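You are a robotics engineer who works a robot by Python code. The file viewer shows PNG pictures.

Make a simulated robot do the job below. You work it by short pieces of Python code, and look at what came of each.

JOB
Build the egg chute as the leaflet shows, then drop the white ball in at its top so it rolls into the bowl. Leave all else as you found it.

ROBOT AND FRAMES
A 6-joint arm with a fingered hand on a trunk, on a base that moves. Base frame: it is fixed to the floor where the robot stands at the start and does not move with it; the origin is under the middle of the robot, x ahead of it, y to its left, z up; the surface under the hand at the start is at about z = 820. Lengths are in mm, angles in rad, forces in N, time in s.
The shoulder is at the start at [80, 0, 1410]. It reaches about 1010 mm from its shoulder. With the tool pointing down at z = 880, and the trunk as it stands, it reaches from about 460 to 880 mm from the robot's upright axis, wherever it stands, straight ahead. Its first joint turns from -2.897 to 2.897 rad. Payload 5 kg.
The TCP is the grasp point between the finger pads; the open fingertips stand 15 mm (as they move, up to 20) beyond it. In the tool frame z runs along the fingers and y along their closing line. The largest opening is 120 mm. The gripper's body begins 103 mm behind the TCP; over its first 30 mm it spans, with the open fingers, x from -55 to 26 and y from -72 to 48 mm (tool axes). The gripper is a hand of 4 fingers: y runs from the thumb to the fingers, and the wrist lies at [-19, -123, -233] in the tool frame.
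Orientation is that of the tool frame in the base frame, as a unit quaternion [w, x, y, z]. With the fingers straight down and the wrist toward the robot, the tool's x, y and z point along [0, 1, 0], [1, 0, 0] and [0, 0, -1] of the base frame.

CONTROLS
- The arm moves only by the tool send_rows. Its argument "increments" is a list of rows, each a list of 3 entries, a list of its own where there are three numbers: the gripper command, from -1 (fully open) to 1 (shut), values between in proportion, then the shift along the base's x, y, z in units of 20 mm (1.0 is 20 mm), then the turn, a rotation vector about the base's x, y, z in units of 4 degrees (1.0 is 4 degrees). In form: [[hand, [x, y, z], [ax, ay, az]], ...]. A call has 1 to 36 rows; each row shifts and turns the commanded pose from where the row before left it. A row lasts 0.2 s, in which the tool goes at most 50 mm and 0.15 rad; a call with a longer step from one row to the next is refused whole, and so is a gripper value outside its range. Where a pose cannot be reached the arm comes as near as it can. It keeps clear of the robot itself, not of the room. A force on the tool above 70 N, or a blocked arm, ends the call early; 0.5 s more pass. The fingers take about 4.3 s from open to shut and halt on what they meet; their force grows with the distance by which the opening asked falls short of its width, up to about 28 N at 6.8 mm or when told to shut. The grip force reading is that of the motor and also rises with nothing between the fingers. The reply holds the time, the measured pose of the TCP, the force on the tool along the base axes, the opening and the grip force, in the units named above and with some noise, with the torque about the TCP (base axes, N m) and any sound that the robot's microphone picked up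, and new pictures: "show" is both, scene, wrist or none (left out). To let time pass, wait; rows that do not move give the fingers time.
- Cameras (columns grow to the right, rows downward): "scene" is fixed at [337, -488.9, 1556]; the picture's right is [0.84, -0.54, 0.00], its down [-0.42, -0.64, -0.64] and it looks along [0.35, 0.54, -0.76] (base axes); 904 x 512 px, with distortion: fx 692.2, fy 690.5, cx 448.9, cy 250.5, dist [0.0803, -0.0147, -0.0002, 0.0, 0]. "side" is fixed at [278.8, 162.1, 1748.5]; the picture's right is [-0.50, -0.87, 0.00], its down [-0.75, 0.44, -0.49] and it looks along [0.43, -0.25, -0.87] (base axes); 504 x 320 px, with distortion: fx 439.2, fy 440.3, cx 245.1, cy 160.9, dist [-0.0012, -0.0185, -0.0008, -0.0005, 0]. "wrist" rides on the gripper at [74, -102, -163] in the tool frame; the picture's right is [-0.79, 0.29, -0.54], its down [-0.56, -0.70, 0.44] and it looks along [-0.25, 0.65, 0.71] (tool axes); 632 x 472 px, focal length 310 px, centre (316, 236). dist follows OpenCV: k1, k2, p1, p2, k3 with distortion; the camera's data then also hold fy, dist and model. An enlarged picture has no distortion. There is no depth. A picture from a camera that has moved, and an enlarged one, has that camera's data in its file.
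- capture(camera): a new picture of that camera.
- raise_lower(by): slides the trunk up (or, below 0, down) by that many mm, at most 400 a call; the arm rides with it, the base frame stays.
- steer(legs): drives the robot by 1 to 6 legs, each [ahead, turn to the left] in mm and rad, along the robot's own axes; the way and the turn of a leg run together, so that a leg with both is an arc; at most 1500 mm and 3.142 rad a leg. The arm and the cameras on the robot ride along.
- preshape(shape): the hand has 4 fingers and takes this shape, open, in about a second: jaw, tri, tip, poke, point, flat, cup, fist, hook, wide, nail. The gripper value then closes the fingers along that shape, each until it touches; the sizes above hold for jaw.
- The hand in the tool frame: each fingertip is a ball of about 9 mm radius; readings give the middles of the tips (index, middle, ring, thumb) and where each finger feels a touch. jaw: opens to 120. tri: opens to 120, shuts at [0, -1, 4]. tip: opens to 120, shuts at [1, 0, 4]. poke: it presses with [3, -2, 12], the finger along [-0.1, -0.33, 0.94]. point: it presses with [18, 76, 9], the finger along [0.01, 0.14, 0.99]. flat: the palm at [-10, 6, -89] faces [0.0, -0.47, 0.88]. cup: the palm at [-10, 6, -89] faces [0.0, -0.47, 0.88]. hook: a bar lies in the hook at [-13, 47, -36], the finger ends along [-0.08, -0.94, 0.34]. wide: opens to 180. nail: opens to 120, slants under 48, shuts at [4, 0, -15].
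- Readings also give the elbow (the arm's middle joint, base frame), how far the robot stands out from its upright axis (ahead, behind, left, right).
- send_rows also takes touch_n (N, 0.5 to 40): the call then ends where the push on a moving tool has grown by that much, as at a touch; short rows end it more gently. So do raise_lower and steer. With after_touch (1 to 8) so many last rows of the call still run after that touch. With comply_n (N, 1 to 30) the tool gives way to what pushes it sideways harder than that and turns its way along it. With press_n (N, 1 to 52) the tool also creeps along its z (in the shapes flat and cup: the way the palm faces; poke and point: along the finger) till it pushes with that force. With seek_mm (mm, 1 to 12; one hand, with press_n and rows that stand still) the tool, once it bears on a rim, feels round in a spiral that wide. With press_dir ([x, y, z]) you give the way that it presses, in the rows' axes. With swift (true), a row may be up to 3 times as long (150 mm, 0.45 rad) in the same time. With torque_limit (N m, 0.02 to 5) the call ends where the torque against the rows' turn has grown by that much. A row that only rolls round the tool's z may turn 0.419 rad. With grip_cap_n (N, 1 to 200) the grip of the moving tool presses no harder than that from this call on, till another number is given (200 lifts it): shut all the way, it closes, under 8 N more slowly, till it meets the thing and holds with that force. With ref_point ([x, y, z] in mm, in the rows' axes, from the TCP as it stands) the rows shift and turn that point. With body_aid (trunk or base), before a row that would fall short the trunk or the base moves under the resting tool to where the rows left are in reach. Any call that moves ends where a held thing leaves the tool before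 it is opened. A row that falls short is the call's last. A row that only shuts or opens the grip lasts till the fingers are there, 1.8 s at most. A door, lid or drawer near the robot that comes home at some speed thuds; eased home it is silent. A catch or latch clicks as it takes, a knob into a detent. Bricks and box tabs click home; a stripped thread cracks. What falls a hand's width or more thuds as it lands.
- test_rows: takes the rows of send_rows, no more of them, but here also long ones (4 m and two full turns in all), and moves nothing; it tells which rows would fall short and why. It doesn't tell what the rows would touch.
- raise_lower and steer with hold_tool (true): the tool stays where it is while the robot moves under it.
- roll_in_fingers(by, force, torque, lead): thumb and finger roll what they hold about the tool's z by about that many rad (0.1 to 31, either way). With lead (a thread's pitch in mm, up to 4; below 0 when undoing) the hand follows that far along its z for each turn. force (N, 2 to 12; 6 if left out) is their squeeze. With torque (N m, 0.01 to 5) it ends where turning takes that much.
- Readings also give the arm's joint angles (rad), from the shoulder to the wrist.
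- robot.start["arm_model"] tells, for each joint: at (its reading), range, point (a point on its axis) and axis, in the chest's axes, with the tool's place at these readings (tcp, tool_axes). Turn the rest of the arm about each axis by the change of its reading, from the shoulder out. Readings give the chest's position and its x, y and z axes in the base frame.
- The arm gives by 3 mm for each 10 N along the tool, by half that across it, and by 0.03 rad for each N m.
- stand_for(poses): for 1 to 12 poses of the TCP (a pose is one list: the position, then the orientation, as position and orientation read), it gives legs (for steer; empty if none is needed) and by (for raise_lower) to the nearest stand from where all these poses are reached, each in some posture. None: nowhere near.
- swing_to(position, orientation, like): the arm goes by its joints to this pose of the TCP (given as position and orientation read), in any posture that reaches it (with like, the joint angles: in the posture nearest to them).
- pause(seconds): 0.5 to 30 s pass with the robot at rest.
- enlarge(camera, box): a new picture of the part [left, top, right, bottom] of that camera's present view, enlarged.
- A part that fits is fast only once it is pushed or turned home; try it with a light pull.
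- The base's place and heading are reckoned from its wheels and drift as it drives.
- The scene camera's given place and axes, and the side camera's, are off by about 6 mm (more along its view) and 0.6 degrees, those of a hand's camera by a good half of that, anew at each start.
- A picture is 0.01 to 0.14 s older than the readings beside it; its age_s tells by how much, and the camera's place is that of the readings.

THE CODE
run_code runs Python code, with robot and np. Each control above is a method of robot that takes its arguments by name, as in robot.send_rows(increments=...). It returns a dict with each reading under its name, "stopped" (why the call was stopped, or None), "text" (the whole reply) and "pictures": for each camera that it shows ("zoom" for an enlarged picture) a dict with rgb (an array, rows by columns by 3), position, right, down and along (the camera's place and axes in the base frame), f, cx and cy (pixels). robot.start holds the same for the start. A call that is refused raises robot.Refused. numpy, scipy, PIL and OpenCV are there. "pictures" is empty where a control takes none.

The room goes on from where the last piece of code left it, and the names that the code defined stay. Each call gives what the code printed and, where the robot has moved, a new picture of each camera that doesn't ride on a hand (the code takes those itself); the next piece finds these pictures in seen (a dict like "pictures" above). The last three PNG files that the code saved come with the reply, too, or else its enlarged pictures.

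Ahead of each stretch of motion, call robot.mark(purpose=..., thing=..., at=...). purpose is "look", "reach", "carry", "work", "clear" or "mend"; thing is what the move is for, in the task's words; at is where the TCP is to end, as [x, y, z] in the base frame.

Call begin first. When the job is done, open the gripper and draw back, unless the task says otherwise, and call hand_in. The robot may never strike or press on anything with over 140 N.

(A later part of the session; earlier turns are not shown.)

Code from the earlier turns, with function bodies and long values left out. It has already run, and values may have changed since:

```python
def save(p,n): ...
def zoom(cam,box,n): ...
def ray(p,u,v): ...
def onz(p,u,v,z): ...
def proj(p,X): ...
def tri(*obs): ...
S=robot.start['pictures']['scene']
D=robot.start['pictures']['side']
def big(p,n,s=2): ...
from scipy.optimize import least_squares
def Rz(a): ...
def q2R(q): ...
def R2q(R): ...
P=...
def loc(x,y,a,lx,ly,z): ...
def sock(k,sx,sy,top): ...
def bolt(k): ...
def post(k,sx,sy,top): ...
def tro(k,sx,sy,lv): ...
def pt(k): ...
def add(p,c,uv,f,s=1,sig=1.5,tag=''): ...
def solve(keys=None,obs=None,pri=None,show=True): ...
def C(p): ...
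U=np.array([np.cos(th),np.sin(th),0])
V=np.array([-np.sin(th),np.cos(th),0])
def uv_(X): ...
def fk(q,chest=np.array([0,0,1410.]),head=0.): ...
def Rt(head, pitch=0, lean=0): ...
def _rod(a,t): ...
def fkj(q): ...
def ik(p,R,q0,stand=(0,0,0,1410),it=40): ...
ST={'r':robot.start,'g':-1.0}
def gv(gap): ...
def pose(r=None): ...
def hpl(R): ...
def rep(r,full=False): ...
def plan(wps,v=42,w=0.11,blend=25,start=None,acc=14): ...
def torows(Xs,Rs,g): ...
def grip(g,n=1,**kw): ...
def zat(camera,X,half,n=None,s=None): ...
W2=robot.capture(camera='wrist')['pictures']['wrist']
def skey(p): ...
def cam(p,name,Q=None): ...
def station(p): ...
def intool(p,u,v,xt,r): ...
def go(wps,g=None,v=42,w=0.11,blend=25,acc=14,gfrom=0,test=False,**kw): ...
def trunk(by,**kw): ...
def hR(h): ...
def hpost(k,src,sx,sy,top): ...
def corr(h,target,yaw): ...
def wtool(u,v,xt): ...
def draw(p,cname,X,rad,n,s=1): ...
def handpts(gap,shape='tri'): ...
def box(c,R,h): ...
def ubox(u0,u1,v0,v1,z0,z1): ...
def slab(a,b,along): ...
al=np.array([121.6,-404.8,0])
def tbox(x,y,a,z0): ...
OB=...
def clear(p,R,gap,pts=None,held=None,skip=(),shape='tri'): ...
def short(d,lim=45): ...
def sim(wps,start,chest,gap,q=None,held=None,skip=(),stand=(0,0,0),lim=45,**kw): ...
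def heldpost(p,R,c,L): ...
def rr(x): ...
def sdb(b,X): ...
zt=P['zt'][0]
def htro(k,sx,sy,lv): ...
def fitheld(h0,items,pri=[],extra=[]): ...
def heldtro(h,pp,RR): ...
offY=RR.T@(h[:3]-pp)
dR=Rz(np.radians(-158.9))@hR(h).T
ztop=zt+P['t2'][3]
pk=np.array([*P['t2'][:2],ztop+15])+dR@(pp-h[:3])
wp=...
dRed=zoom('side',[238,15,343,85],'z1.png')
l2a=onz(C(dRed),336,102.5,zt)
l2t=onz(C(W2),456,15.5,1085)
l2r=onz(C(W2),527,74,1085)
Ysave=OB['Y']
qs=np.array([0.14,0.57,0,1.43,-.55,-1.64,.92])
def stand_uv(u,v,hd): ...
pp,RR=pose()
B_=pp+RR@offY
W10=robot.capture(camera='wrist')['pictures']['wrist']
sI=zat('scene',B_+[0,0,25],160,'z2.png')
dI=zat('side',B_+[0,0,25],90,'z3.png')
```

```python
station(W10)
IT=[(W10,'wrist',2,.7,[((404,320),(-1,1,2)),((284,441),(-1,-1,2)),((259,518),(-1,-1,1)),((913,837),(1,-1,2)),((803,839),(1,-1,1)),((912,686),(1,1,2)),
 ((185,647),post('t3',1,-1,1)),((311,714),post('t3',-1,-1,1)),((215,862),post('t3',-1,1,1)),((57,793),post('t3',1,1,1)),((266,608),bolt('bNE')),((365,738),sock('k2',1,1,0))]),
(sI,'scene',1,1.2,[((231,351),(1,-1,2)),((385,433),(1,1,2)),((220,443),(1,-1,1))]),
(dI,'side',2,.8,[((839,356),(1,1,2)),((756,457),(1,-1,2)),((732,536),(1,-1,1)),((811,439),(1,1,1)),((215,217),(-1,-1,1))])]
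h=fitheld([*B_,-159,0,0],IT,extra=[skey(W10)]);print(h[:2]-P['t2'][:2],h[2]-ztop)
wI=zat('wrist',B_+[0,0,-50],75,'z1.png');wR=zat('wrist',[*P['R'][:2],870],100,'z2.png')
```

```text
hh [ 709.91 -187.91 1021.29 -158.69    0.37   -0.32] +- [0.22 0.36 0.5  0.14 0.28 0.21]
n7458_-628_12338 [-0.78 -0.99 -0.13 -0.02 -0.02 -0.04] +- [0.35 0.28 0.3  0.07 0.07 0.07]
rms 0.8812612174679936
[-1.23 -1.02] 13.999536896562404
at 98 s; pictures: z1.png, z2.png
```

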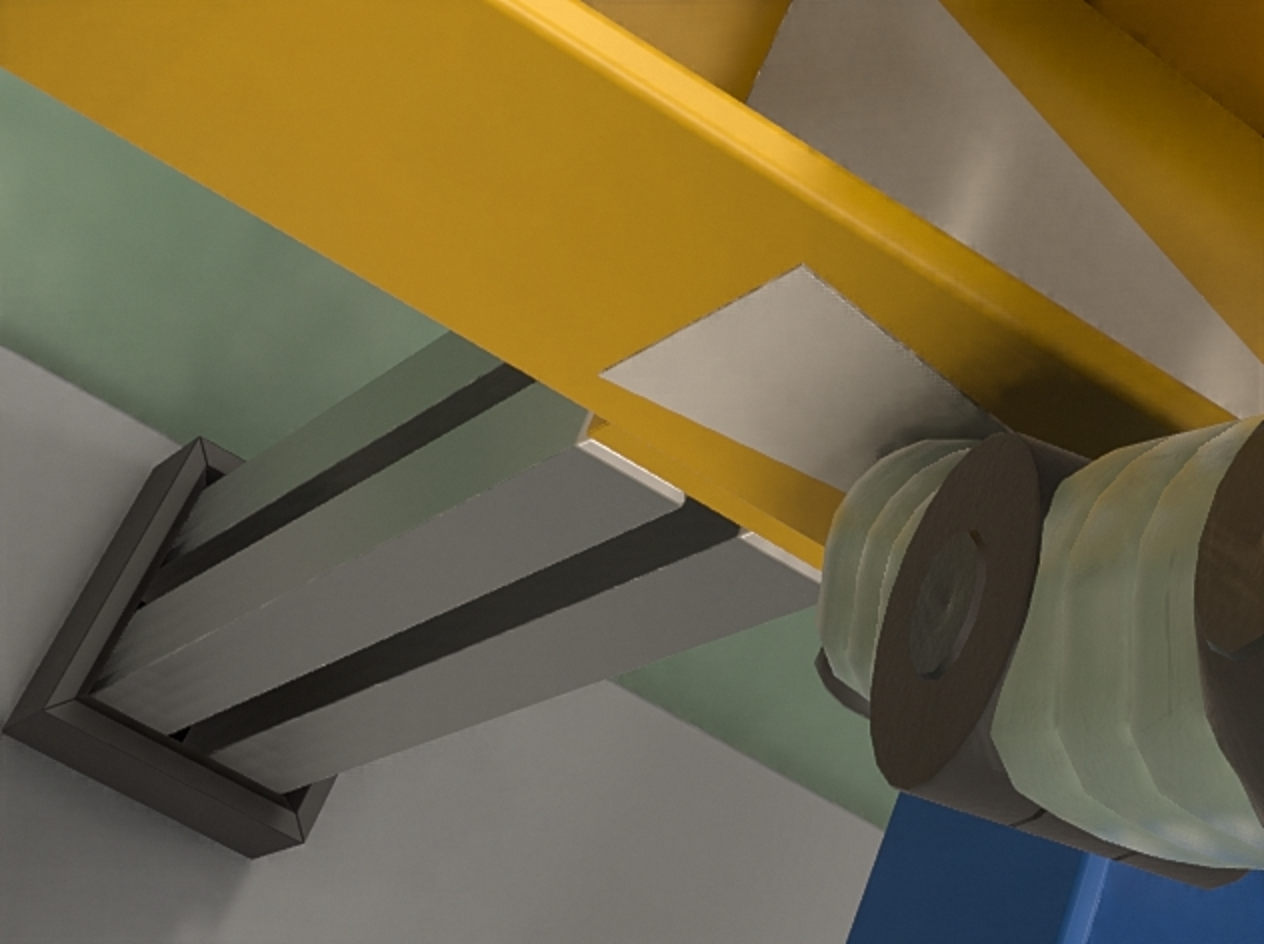

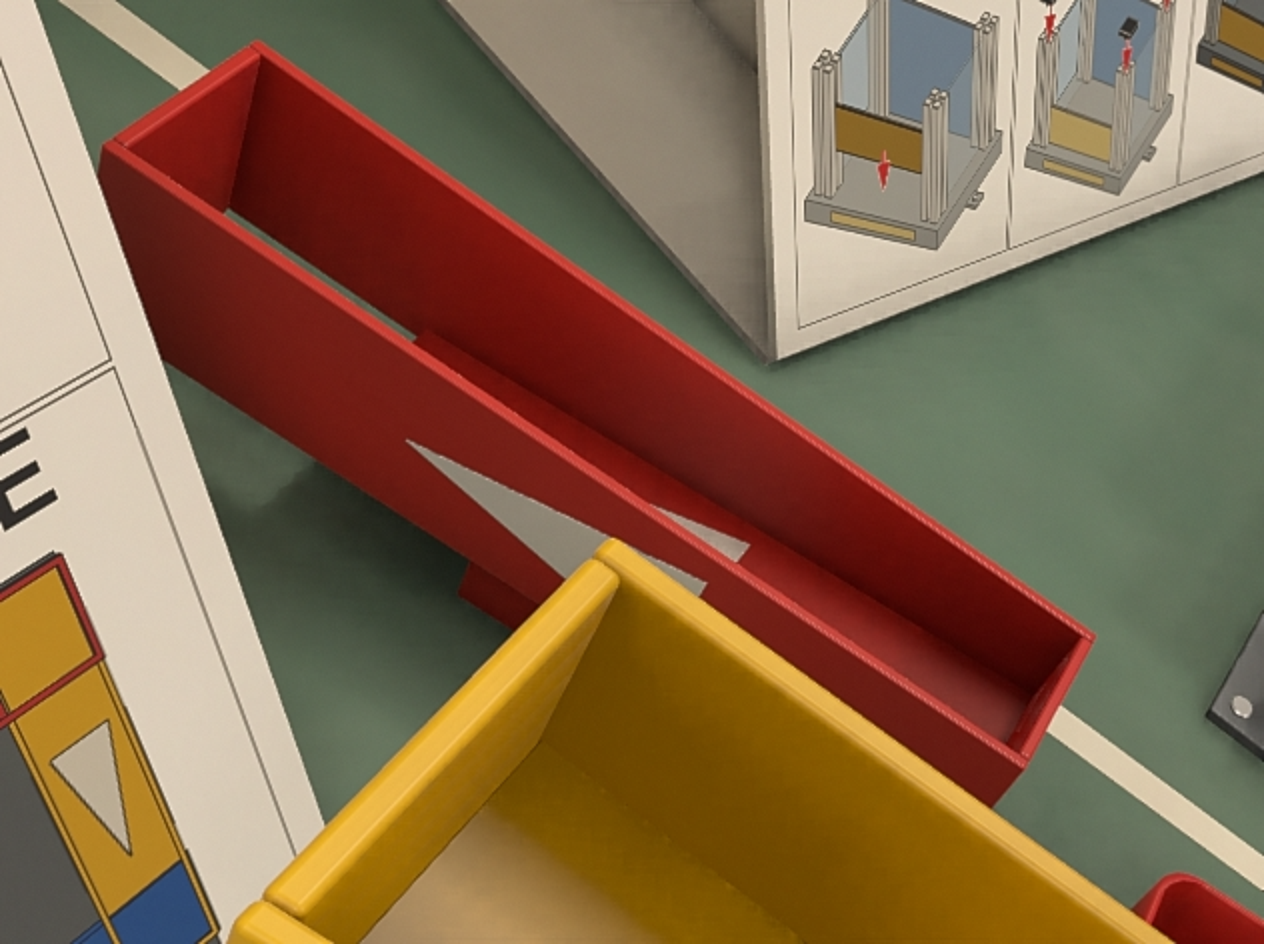

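```python
IT+=[(wI,'wrist',2,1.2,[((576,443),post('t2',1,1,1)),((590,437),(-1,-1,0)),((201,436),sock('k2',1,-1,1)),((44,709),sock('k2',1,1,1)),((304,843),sock('k2',-1,1,1)),((253,859),sock('k2',-1,1,0))])]
h=fitheld([*B_,-159,0,0],IT,extra=[skey(W10)]);d=h[:2]-P['t2'][:2];print(d)
assert np.linalg.norm(d)<4
pa,Ra=corr(h,[*(P['t2'][:2]+[-0.5,-0.3]),ztop+5],-158.9);print(pa,hpl(Ra));zm=pose()[0][2]
r=go([(pa,Ra),(pa+[0,0,-5-22-3],Ra)],v=5,acc=5,blend=1,touch_n=7)
print('depth',ztop-(h[2]-(zm-pose()[0][2])))
wI=zat('wrist',[*P['k2'],960],85,'z1.png');sI=zat('scene',[*P['k2'],990],170,'z2.png')
```

```text
hh [ 709.88 -187.95 1021.3  -158.65    0.33   -0.33] +- [0.17 0.26 0.45 0.13 0.21 0.21]
n7458_-628_12338 [-0.97 -0.82 -0.02  0.03 -0.01 -0.02] +- [0.31 0.22 0.26 0.04 0.05 0.06]
rms 0.8269378880623182
[-1.26 -1.05]
[ 716.12 -186.01 1062.87] [-68.95   0.14   0.53]
t 100.8 p [ 716.4 -186.6 1036. ] hpl [-68.91   0.48   0.56] F [-0.2, 0.8, 0.9] T [0.02, 0.02, -0.01] gap 48.0 gf 19.9 stop stopped in row 9: the force on the tool changed by as much as was asked; the commanded pose now lies on the row's line, as far along as the tool got chest 1521.4
   touch [[11.1, 26.7, 5.0], [-10.5, 26.7, 4.5], None, [-0.2, -27.6, 3.0]]
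   joints allow a turn about the tool's z of [1.047, -2.443]
   stopped in row 9 the force on the tool changed by as much as was asked; the commanded pose now lies on the row's line, as far along as the tool got
depth 21.88609586122959
at 101 s; pictures: scene, side, z1.png, z2.png
```

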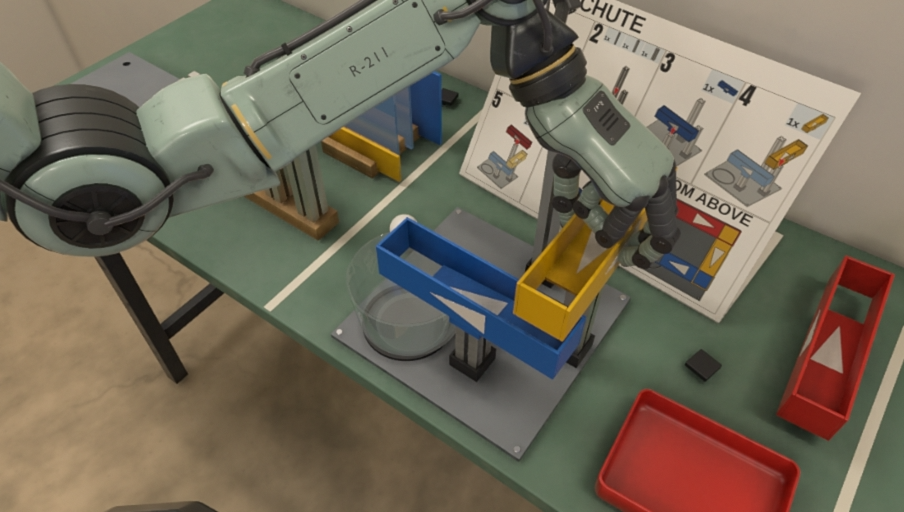

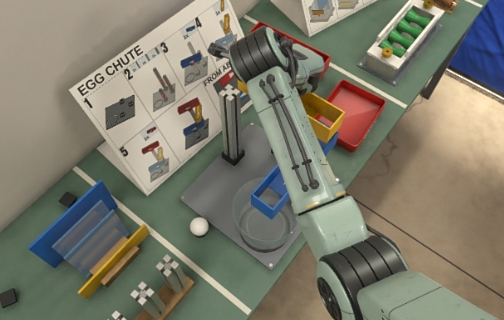

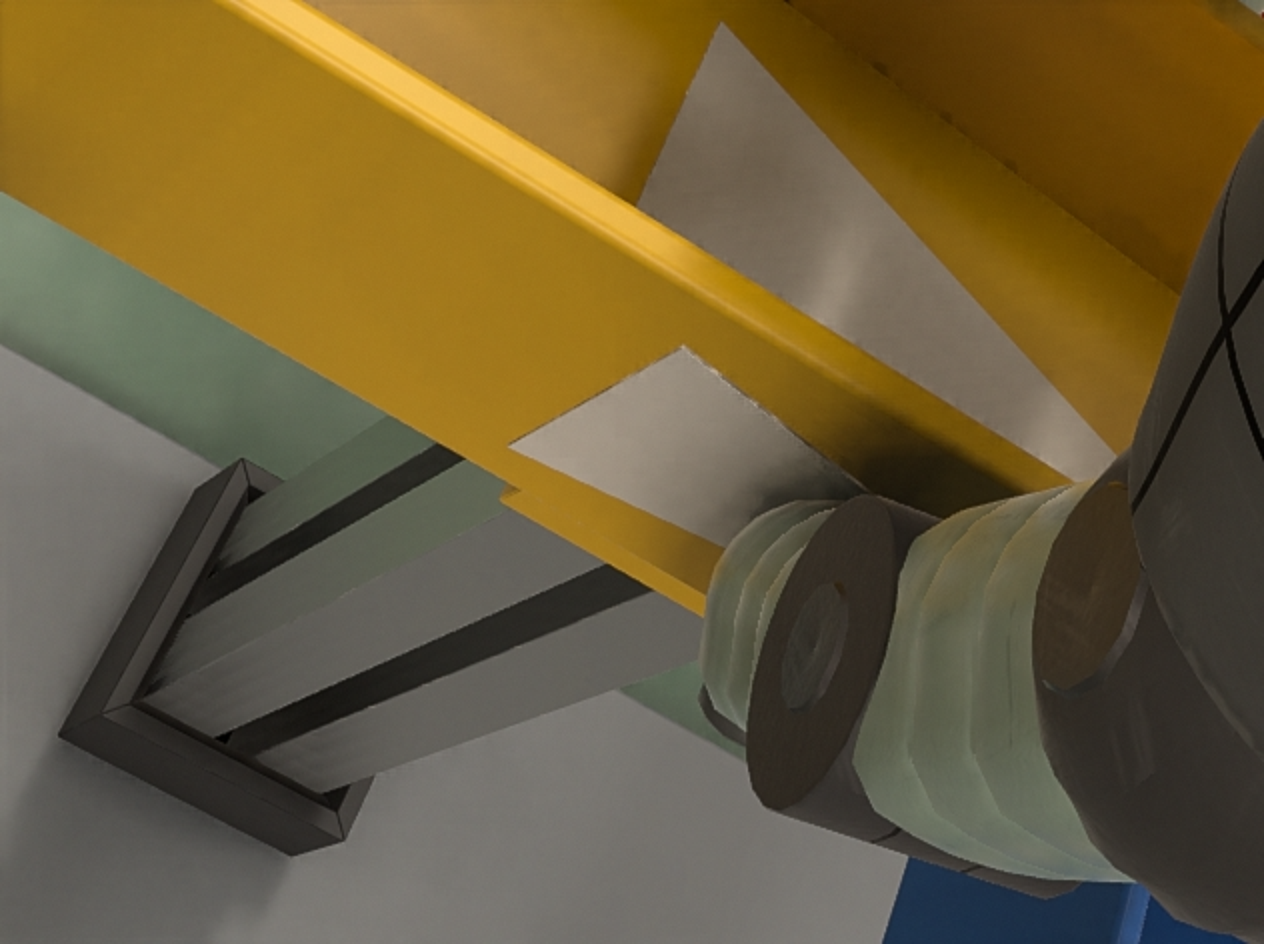

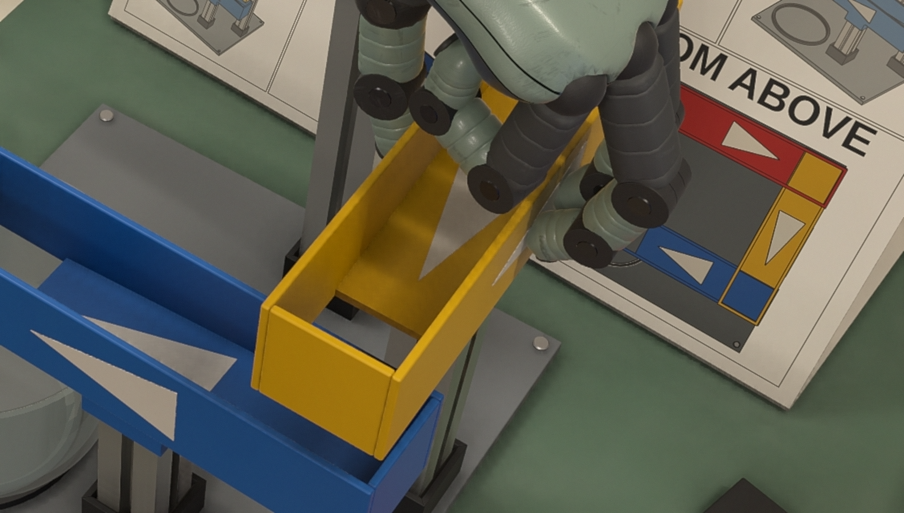

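```python
ST['cmd']=(np.array([pa[0],pa[1],1035.5]),Ra)
OB['Y']=tbox(*P['t2'][:2],21.1,ztop-22)
W11=robot.capture(camera='wrist')['pictures']['wrist'];big(W11,'z1.png')
wF=zoom('wrist',[340,300,570,472],'z2.png');big(wF,'z2.png')
for nm,p,q in [('W2 corner',W2,(910,822)),('W2 r',W2,(1060,815)),('W2 shelf',W2,(912,940)),('W10 corner',W10,(745,860)),('W10 r',W10,(1080,860)),('W10 shelf',W10,(945,655))]:
    print(nm,[onz(C(p),q[0]/2,q[1]/2,z).round()[:2] for z in (0,200,400,600,800)])
print(tri((C(W2),455,411),(C(W10),372.5,430)))
for q in [(504,100),(504,320),(250,320),(440,75),(504,235)]: print('side floor',q,onz(C(D),*q,0).round())
for q in [(550,512),(300,512),(0,512)]: print('scene floor',q,onz(C(S),*q,0).round())
```

```text
W2 corner [array([  150., -1459.]), array([  204., -1187.]), array([ 258., -914.]), array([ 313., -642.]), array([ 367., -369.])]
W2 r [array([   -2., -2245.]), array([   77., -1842.]), array([  157., -1438.]), array([  237., -1035.]), array([ 316., -631.])]
W2 shelf [array([  -74., -1319.]), array([   18., -1070.]), array([ 109., -821.]), array([ 201., -572.]), array([ 293., -323.])]
W10 corner [array([-108., -804.]), array([  30., -684.]), array([ 169., -563.]), array([ 308., -443.]), array([ 447., -323.])]
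W10 r [array([-1273., -1822.]), array([ -946., -1537.]), array([ -619., -1252.]), array([-291., -967.]), array([  36., -682.])]
W10 shelf [array([ -482., -1958.]), array([ -282., -1651.]), array([  -83., -1344.]), array([  116., -1038.]), array([ 315., -731.])]
(array([ 387.05, -368.09,  768.97]), [34.3, 34.3])
side floor (504, 100) [  792. -1613.     0.]
side floor (504, 320) [  44. -828.    0.]
side floor (250, 320) [534.   5.   0.]
side floor (440, 75) [ 1074. -1449.     0.]
side floor (504, 235) [  288. -1083.    -0.]
scene floor (550, 512) [ 830. -142.    0.]
scene floor (300, 512) [369. 157.   0.]
scene floor (0, 512) [-163.  515.    0.]
at 101 s; pictures: z1.png, z2.png
```

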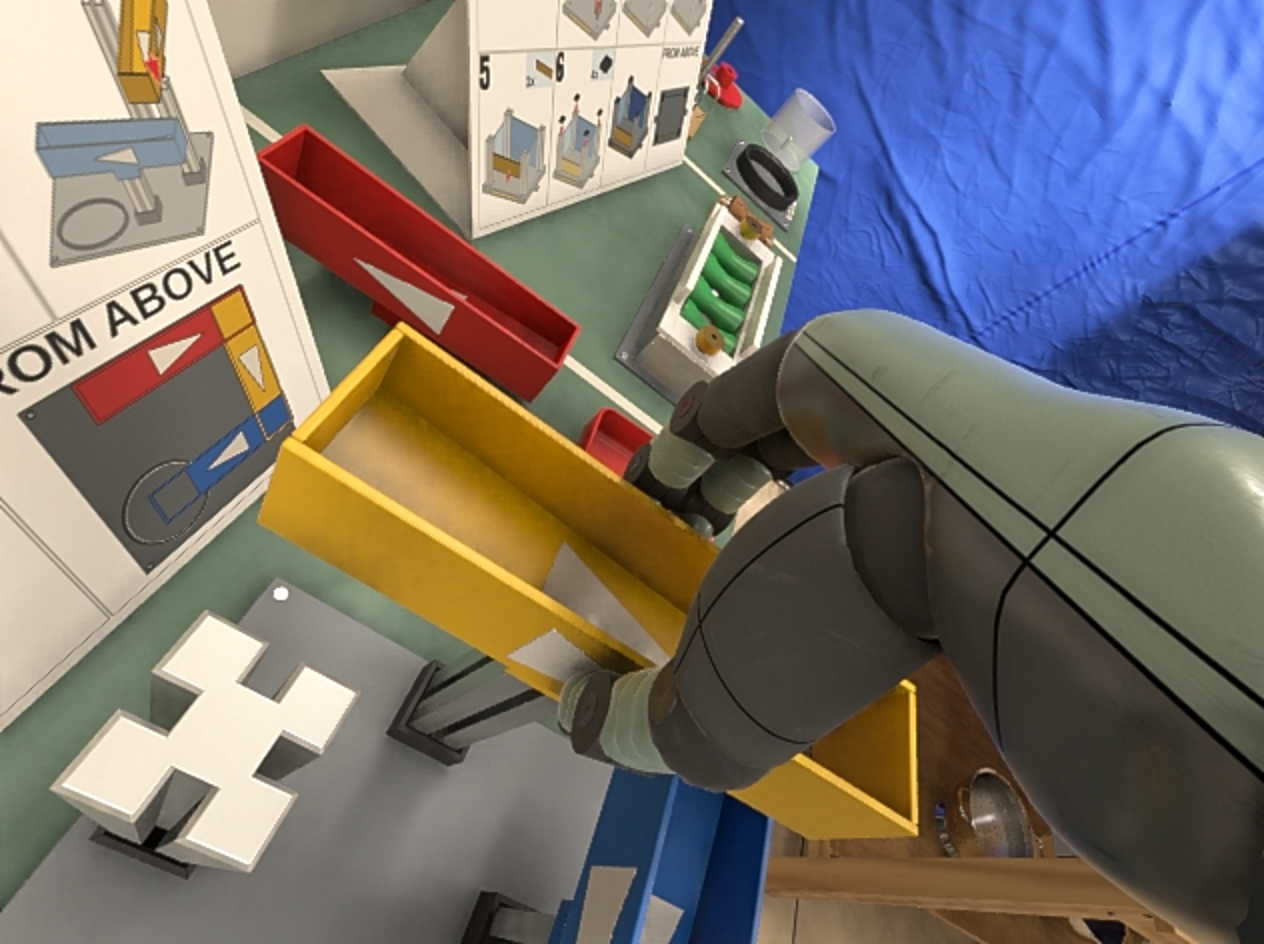

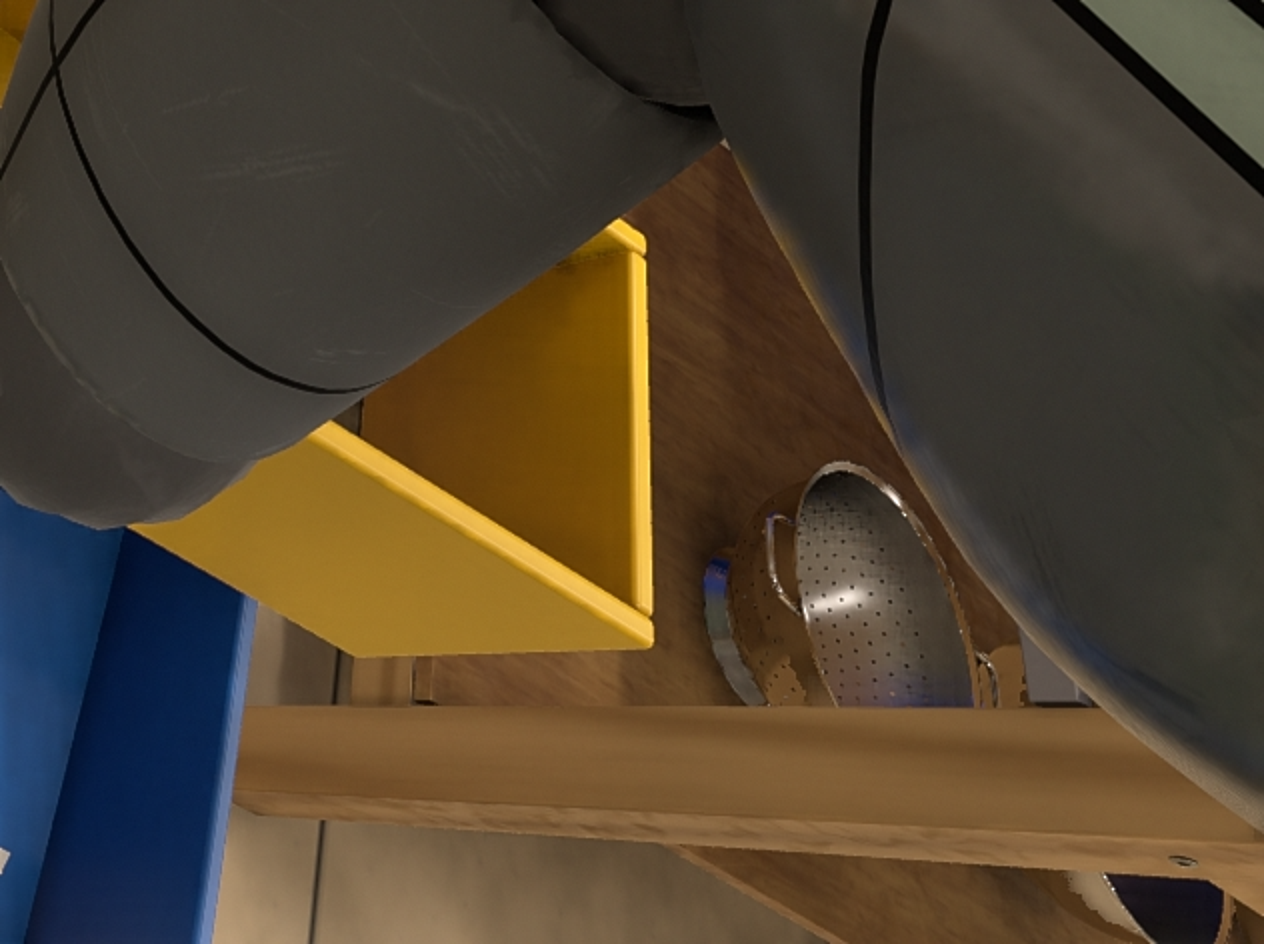

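```python
for uv,sg in [((103,146),(1,1,2)),((257,40),(1,-1,2)),((1097,637),(-1,-1,2)),((1023,770),(-1,1,2)),((458,596),(1,1,0))]: add(wR,'wrist',uv,tro('R',*sg),2,1.2,'R10')
for uv,f in [((185,647),post('t3',1,-1,1)),((311,714),post('t3',-1,-1,1)),((215,862),post('t3',-1,1,1)),((57,793),post('t3',1,1,1)),((266,608),bolt('bNE')),((365,738),sock('k2',1,1,0))]: add(W10,'wrist',uv,f,2,.7,'w10')
solve(show=False)
for k in ['wrist','zt','R','t3','ball']: print(k,P[k])
zt=P['zt'][0]
def stands(legs,n=6):
    x=y=a=0.;out=[]
    for d,t in legs:
        for i in range(60):
            x+=d/60*np.cos(a+t/120);y+=d/60*np.sin(a+t/120);a+=t/60
            if i%(60//n)==60//n-1: out.append((x,y,a))
    return out
legs=[[120,-0.9],[245,0]];SD=stands(legs);print(SD[-1])
pc,Rc=ST['cmd']
pm_=630*U-600*V+[0,0,1105];Rm=Rt(10,4,12)
wp1=[(pc+[0,0,85],Rc),(pm_,Rm)]
q=sim(wp1,ST['cmd'],1521,68,blend=14,lim=70)
for sd in SD:
    q,e,m,pts=ik(pm_,Rm,q,(*sd,1521));print('  e%.0f m%.2f'%(e,m),q,short(clear(pm_,Rm,68,pts),100))
Rr=Rt(P['R'][2]+90,0,25);pr=loc(*P['R'][:3],-3,0,zt+69-22)-Rr@[0,0,4];print(pr)
wp2=[(pr+[0,0,165],Rr)]
q=sim(wp2,(pm_,Rm),1521,68,q,stand=SD[-1],lim=90)
q=sim([(pr,Rr)],(pr+[0,0,65],Rr),1421,68,q,stand=SD[-1],lim=90)
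```

```text
wrist [-1.19 -2.7  -3.04 -0.24  0.07 -0.27]
zt [820.32]
R [ 951.83 -357.44   24.01  225.34]
t3 [759.11 -76.62  20.69 255.24]
ball [634.87  79.18 843.33]
(np.float64(256.7390093417072), np.float64(-242.36757007995567), -0.9000000000000007)
err 0.2 margin 0.29 {'t2': (27, 4, 0.0), 't3': (55, 1, 0.0), 'Y': (7, 0, 0.0), 'B': (61, 8, 0.0)} q [ 0.52  0.84  0.    0.99  0.32 -1.16 -0.78]
  e0 m0.79 [ 0.36  0.77  0.    1.13  0.31 -1.22 -0.75] {}
  e0 m0.73 [ 0.2   0.7   0.    1.25  0.3  -1.27 -0.73] {}
  e0 m0.69 [ 0.04  0.65  0.    1.36  0.28 -1.32 -0.7 ] {}
  e0 m0.66 [-0.14  0.6   0.    1.45  0.27 -1.35 -0.67] {}
  e0 m0.63 [-0.31  0.56  0.    1.52  0.25 -1.38 -0.63] {}
  e0 m0.62 [-0.5   0.53  0.    1.57  0.22 -1.39 -0.6 ] {}
  e0 m0.57 [-0.53  0.45  0.    1.71  0.2  -1.44 -0.56] {}
  e0 m0.52 [-0.58  0.38  0.    1.83  0.17 -1.48 -0.51] {}
  e0 m0.49 [-0.63  0.3   0.    1.95  0.13 -1.52 -0.47] {}
  e0 m0.46 [-0.69  0.24  0.    2.05  0.1  -1.55 -0.42] {}
  e0 m0.43 [-0.75  0.17  0.    2.14  0.05 -1.57 -0.37] {}
  e0 m0.34 [-0.83  0.11  0.    2.22 -0.   -1.59 -0.31] {}
[ 947.54 -359.35  870.95]
err 0.2 margin 0.19 {} q [-0.59  0.75  0.    0.94  0.77 -1.81 -2.3 ]
err 0.3 margin 0.19 {'table': (31, 4, 1.0), 'leafF': (47, 9, 0.86), 'R': (7, 4, 0.57), 'leaf2': (71, 0, 1.0), 'mach': (39, 34, 1.0)} q [-0.59  0.78  0.    0.71  0.74 -1.66 -2.45]
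at 101 s; pictures: none, as the robot has not moved
```

```python
robot.mark(purpose='clear',thing='yellow trough',at=[716,-186,1120])
ST['g']=gv(70);r=robot.send_rows(increments=[[gv(70),[0,0,0],[0,0,0]]]);rep(r)
robot.mark(purpose='reach',thing='red trough',at=[float(x) for x in pr])
go(wp1,blend=14,acc=10,w=0.125)
dY=zat('side',[*P['k2'],1010],95,'z1.png')
r=robot.steer(legs=legs,hold_tool=True);rep(r,True)
print({k:v for k,v in r['pictures']['scene'].items() if k!='rgb'})
W12=robot.capture(camera='wrist')['pictures']['wrist'];big(W12,'z2.png')
```

```text
t 102.5 p [ 715.6 -186.6 1035.5] hpl [-68.91   0.5    0.44] F [-0.1, 0.5, -0.4] T [0.0, -0.04, 0.01] gap 69.2 gf 0.1 stop None chest 1521.4
   mean force [-0.28, -0.05, 0.69]
   joints allow a turn about the tool's z of [1.047, -2.443]
t 106.4 p [ 803.4 -334.2 1105.3] hpl [10.1   4.31 12.29] F [-0.1, 0.3, -0.2] T [-0.01, 0.03, 0.0] gap 69.3 gf 0.1 stop None chest 1520.4
   joints allow a turn about the tool's z of [1.745, -0.524]
clock: 119.1
position: [804.7, -329.3, 1105.4]
orientation: [0.107, 0.64, 0.76, -0.041]
force: [0.6, 0.3, 0.5]
wrist_torque: [0.0, -0.01, 0.01]
finger_gap: 69.3
gripper_force: 0.1
shape: tri
fingertips: [[12.0, 44.0, 5.1], [-11.2, 43.7, 3.6], [-32.9, -8.8, -65.3], [-0.6, -45.5, 3.9]]
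joint angles: [-0.812, 0.098, 0.0, 2.241, -0.002, -1.588, -0.318]
elbow: [389.7, -306.9, 1121.1]
trunk travel left (down, up): [-800.0, 40.0]
robot x, y, heading: [261.9, -244.0, -0.881]
stands out: [470.0, 296.0, 435.0, 338.0]
chest position: [261.7, -238.6, 1521.3]
chest axes: [[0.635, -0.7725, 0.0004], [0.7725, 0.635, -0.0001], [-0.0002, 0.0003, 1.0]]
{'position': array([ 337. , -488.9, 1556. ]), 'right': array([ 0.84, -0.54,  0.  ]), 'down': array([-0.42, -0.64, -0.64]), 'along': array([ 0.35,  0.54, -0.76]), 'f': 692.2, 'cx': 448.9, 'cy': 250.5, 'fy': 690.5, 'dist': array([ 0.08, -0.01, -0.  ,  0.  ,  0.  ]), 'model': 'radial', 'age_s': 0.046}
at 119 s; pictures: scene, side, z1.png, z2.png
```

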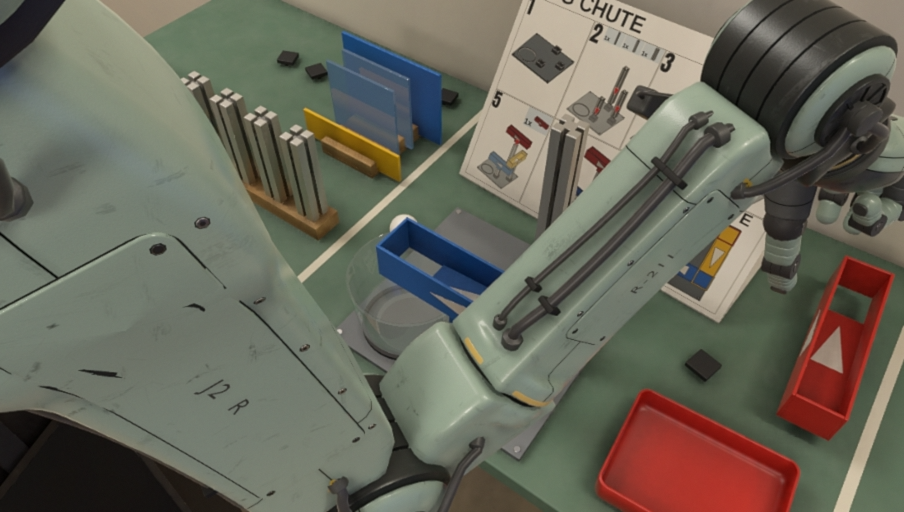

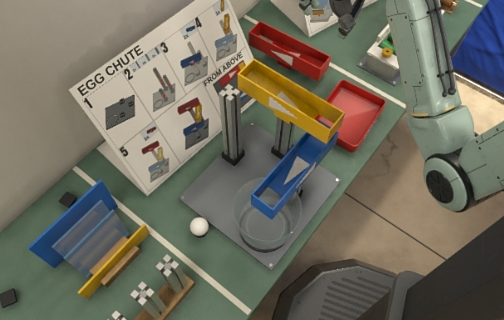

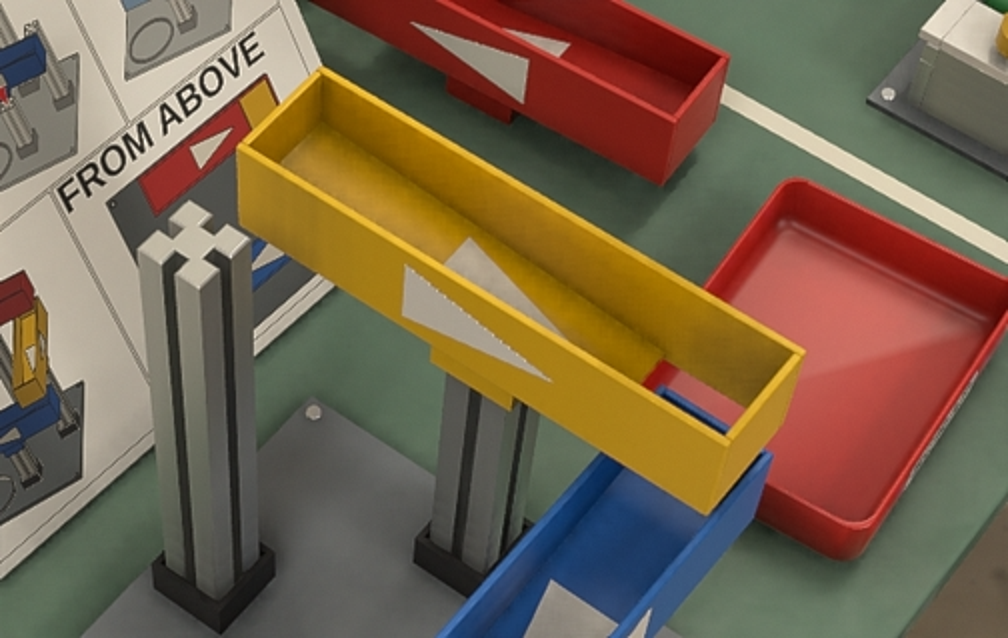

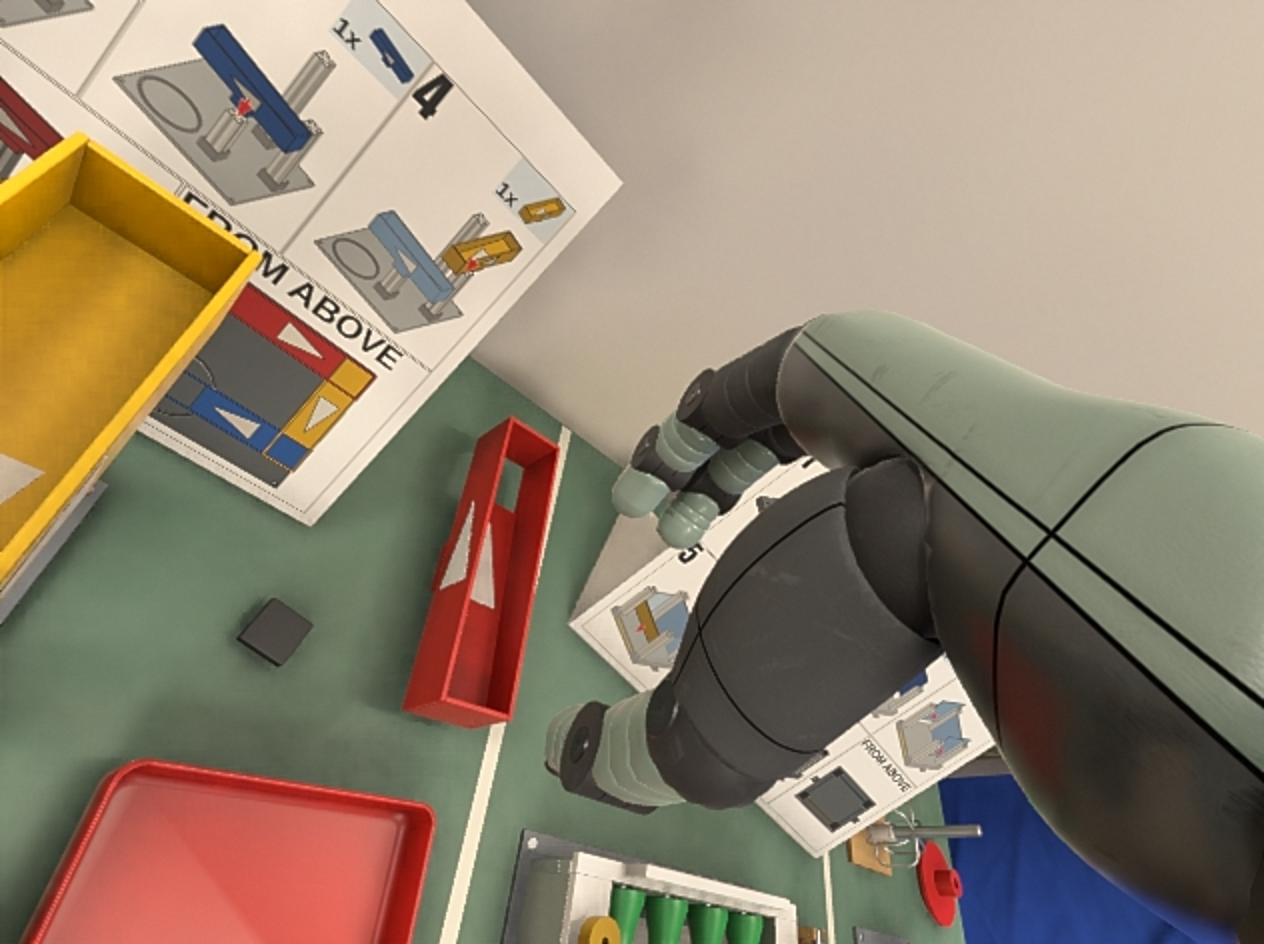

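```python
hY=fitheld([*P['k2'],985,-159,0,0],[(dY,'side',2,.8,[((237,148),(-1,-1,2)),((320,67),(-1,1,2)),((805,351),(1,1,2)),((729,446),(1,-1,2)),((709,517),(1,-1,1)),((239,223),(-1,-1,1)),((430,364),(-1,-1,0)),((510,411),(1,-1,0))])],pri=[lambda Q:(Q['hh'][:2]-Q['t2'][:2])/.7])
P['hY']=hY
wR2=zat('wrist',[*P['R'][:2],870],115,'z1.png')
cO=np.array([804.7,-329.3,0])
def odo(p,o):
    Rr_=Rz(np.radians(o[2]));q=dict(p);q['position']=Rr_@(np.array(p['position'])-cO)+cO+[o[0],o[1],0]
    for k in ['right','down','along']: q[k]=Rr_@np.array(p[k])
    return q
LM=[((511,417),tro('R',1,1,2)),((559,446),tro('R',1,-1,2)),((511,721),tro('R',-1,-1,2)),((439,699),tro('R',-1,1,2)),((402,710),tro('R',-1,1,1)),((469,729),tro('R',-1,-1,1)),((80,132),htro('hY',-1,-1,2)),((263,255),htro('hY',-1,1,2))]
OD=[(W12,LM,2,.7)]
def fitodo():
    def res(x):
        r=[]
        for i,(p,L,s,sig) in enumerate(OD):
            n=x[3+6*i:9+6*i];c=cam(odo(p,x),'wrist',{'wrist':P['wrist']+n})
            r+=[(proj(c,f(P))-np.array(uv)/s)/sig for uv,f in L]+[n/np.array([.7,.7,.7,.1,.1,.1])]
        return np.concatenate(r)
    s=least_squares(res,np.zeros(3+6*len(OD)));print(s.x,np.sqrt((s.fun**2).mean()),np.sqrt(np.diag(np.linalg.inv(s.jac.T@s.jac)))[:3]);return s.x[:3]
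ODO=fitodo()
print('leaf TR',uv_(tri((cam(odo(W12,ODO),'wrist'),311.5,91),(C(S),859,94))[0]))
```

```text
hh [ 710.8  -186.56  986.11 -158.37    0.24   -0.05] +- [0.59 0.45 1.03 0.24 0.5  0.34]
rms 0.6705251694940417
[-3.61 -1.47 -0.11  0.5  -0.25 -0.41  0.03  0.13 -0.04] 0.6849366140960457 [0.95 0.95 0.16]
leaf TR [ 889.58 -566.86 1084.77]
at 119 s; pictures: z1.png
```

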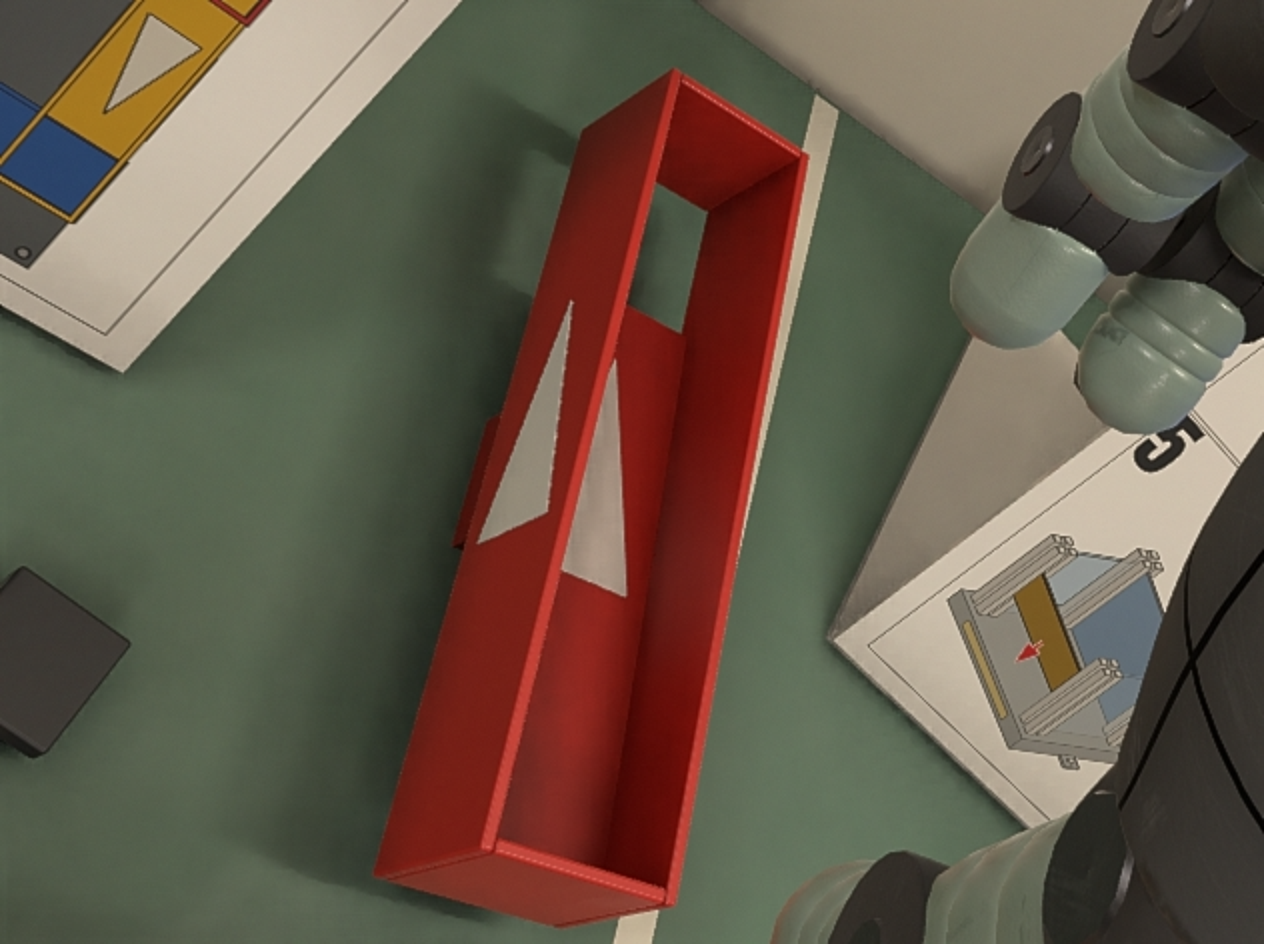

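```python
def pose(r=None):
    r=r or ST['r'];Ro=Rz(np.radians(ODO[2]));return Ro@(np.array(r['position'],float)-cO)+cO+[ODO[0],ODO[1],0],Ro@q2R(r['orientation'])
def wcap(n=None):
    p=odo(robot.capture(camera='wrist')['pictures']['wrist'],ODO)
    if n: big(p,n)
    return p
def wz(X,half,n=None): return odo(zat('wrist',X,half,n),ODO)
pm0,_=pose();ST['cmd']=(pm0,Rt(*(hpl(pose()[1])-[0,.3,.3])));print(pm0,hpl(ST['cmd'][1]))
SDN=(261.7-3.5,-238.6-.5,-0.8847)
wp2=[(pr+[0,0,165],Rr)]
q=sim(wp2,ST['cmd'],1521,70,None,stand=SDN,lim=90)
go(wp2,w=0.125,acc=12)
trunk(-100)
print(ST['cmd'][0])
W13=wcap('z1.png');dI=zat('side',pr,80,'z2.png')
```

```text
[ 801.09 -330.77 1105.4 ] [10.15  3.98 12.15]
err 0.2 margin 0.19 {} q [-0.56  0.75  0.    0.95  0.77 -1.82 -2.3 ]
t 123.0 p [ 948.33 -361.46 1034.8 ] hpl [114.02   0.49  25.39] F [0.1, -0.1, -0.8] T [0.01, 0.02, 0.0] gap 69.3 gf 0.1 stop None chest 1520.4
   joints allow a turn about the tool's z of [4.712, -0.698]
t 124.8 p [ 949.53 -360.96  935.9 ] hpl [114.35   0.28  25.49] F [0.3, 0.9, -0.1] T [-0.01, -0.03, 0.01] gap 69.3 gf 0.1 stop None chest 1420.9
[ 947.54 -359.35  936.45]
at 125 s; pictures: scene, side, z1.png, z2.png
```

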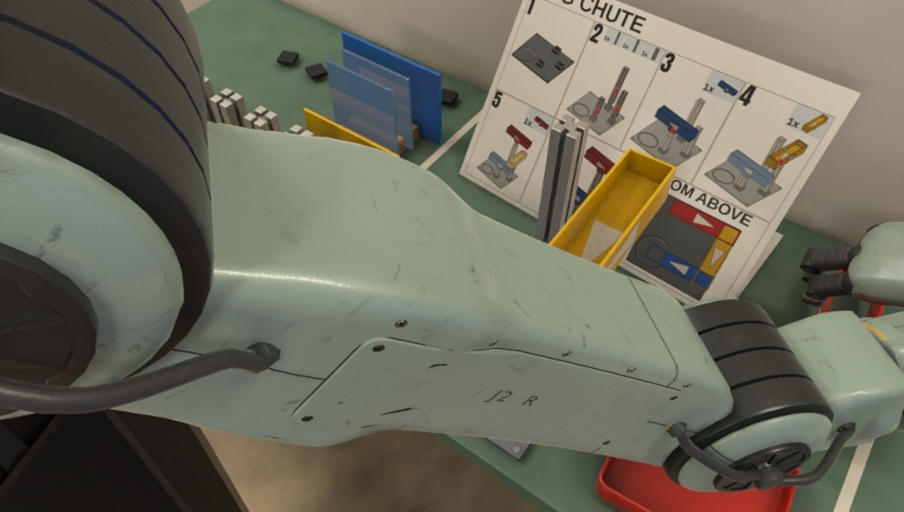

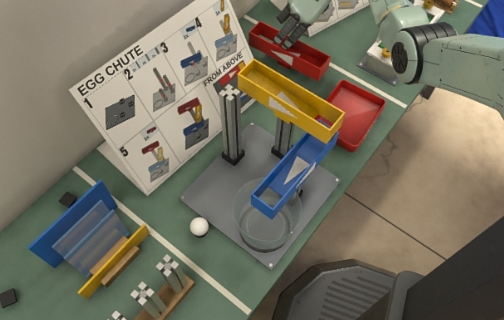

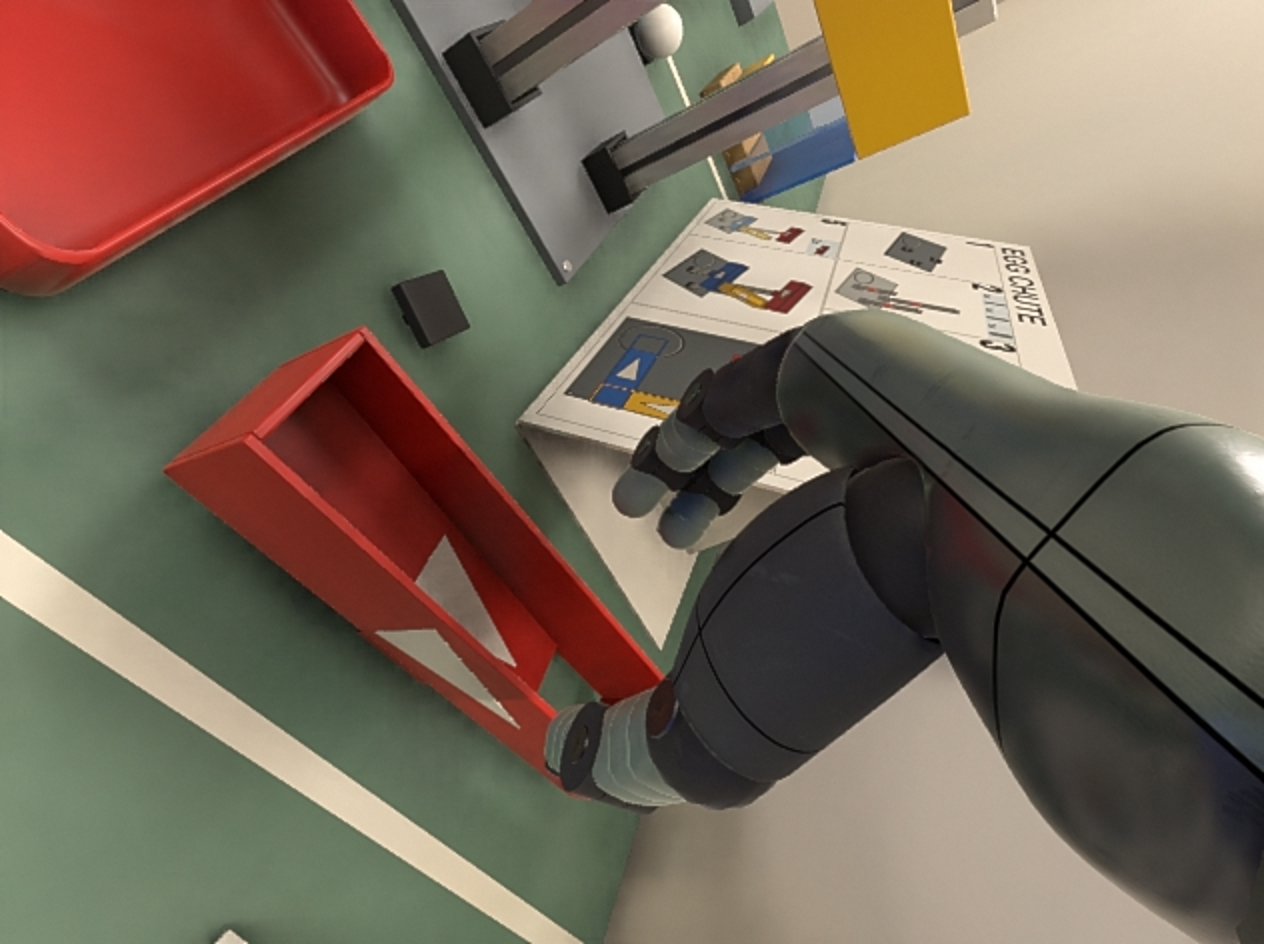

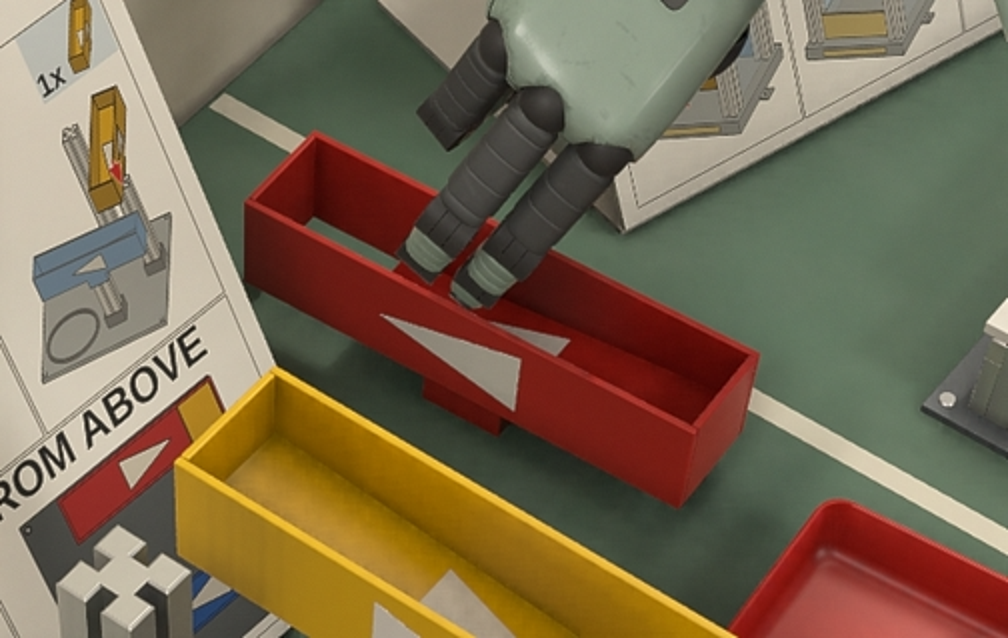

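```python
W13r=robot.capture(camera='wrist')['pictures']['wrist']
OD.append((W13r,[((363,326),tro('R',-1,1,2)),((244,438),tro('R',-1,-1,2)),((163,470),tro('R',-1,-1,1)),((567,266),bolt('bNE')),((484,128),sock('k2',1,-1,0)),((442,53),sock('k2',-1,-1,0)),((608,214),sock('k3',1,-1,0)),((582,160),sock('k3',-1,-1,0)),((1030,247),pt('leafTL'))],2,.7))
ODO=fitodo()
pm,_=pose();pc,Rc=ST['cmd'];e=pm-pc;print(pm,e)
ST['cmd']=(pc+e*[.7,.7,0],Rc)
go([(pr+[0,0,35],Rr),(pr+[0,0,.5],Rr)],g=gv(65),v=18,acc=8,blend=5)
print(pose()[0],pr)
rGR=grip(1.0,2,grip_cap_n=20)
W14=wcap('z1.png');dI=zat('side',pr,80,'z2.png')
```

```text
[-2.95 -1.   -0.09  0.46  0.11 -0.56 -0.01  0.13 -0.06  0.26  0.22  0.2  -0.05  0.01 -0.03] 0.5963909472998736 [0.6  0.61 0.09]
[ 950.2  -360.44  935.9 ] [ 2.65 -1.09 -0.55]
t 126.4 p [ 947.   -360.33  871.  ] hpl [114.36   0.28  25.49] F [-0.6, 0.1, 0.2] T [-0.01, 0.02, 0.0] gap 64.0 gf 0.0 stop None chest 1420.8
   joints allow a turn about the tool's z of [5.061, -0.698]
[ 947.   -360.33  871.  ] [ 947.54 -359.35  870.95]
t 128.1 p [ 946.8  -360.23  871.  ] hpl [114.35   0.3   25.35] F [0.6, 0.4, 0.5] T [0.01, 0.0, 0.02] gap 47.0 gf 19.8 stop None chest 1420.8
   mean force [-0.03, 0.05, -0.04]
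   touch [[11.4, 26.8, 5.4], [-10.2, 26.1, 4.5], None, [-0.4, -28.1, 3.3]]
   joints allow a turn about the tool's z of [5.061, -0.698]
  tips [[11.1, 33.4, 5.0], [-11.0, 33.0, 5.5], [-32.8, -7.7, -73.2], [-0.2, -35.5, 3.7]]
at 128 s; pictures: scene, side, z1.png, z2.png
```

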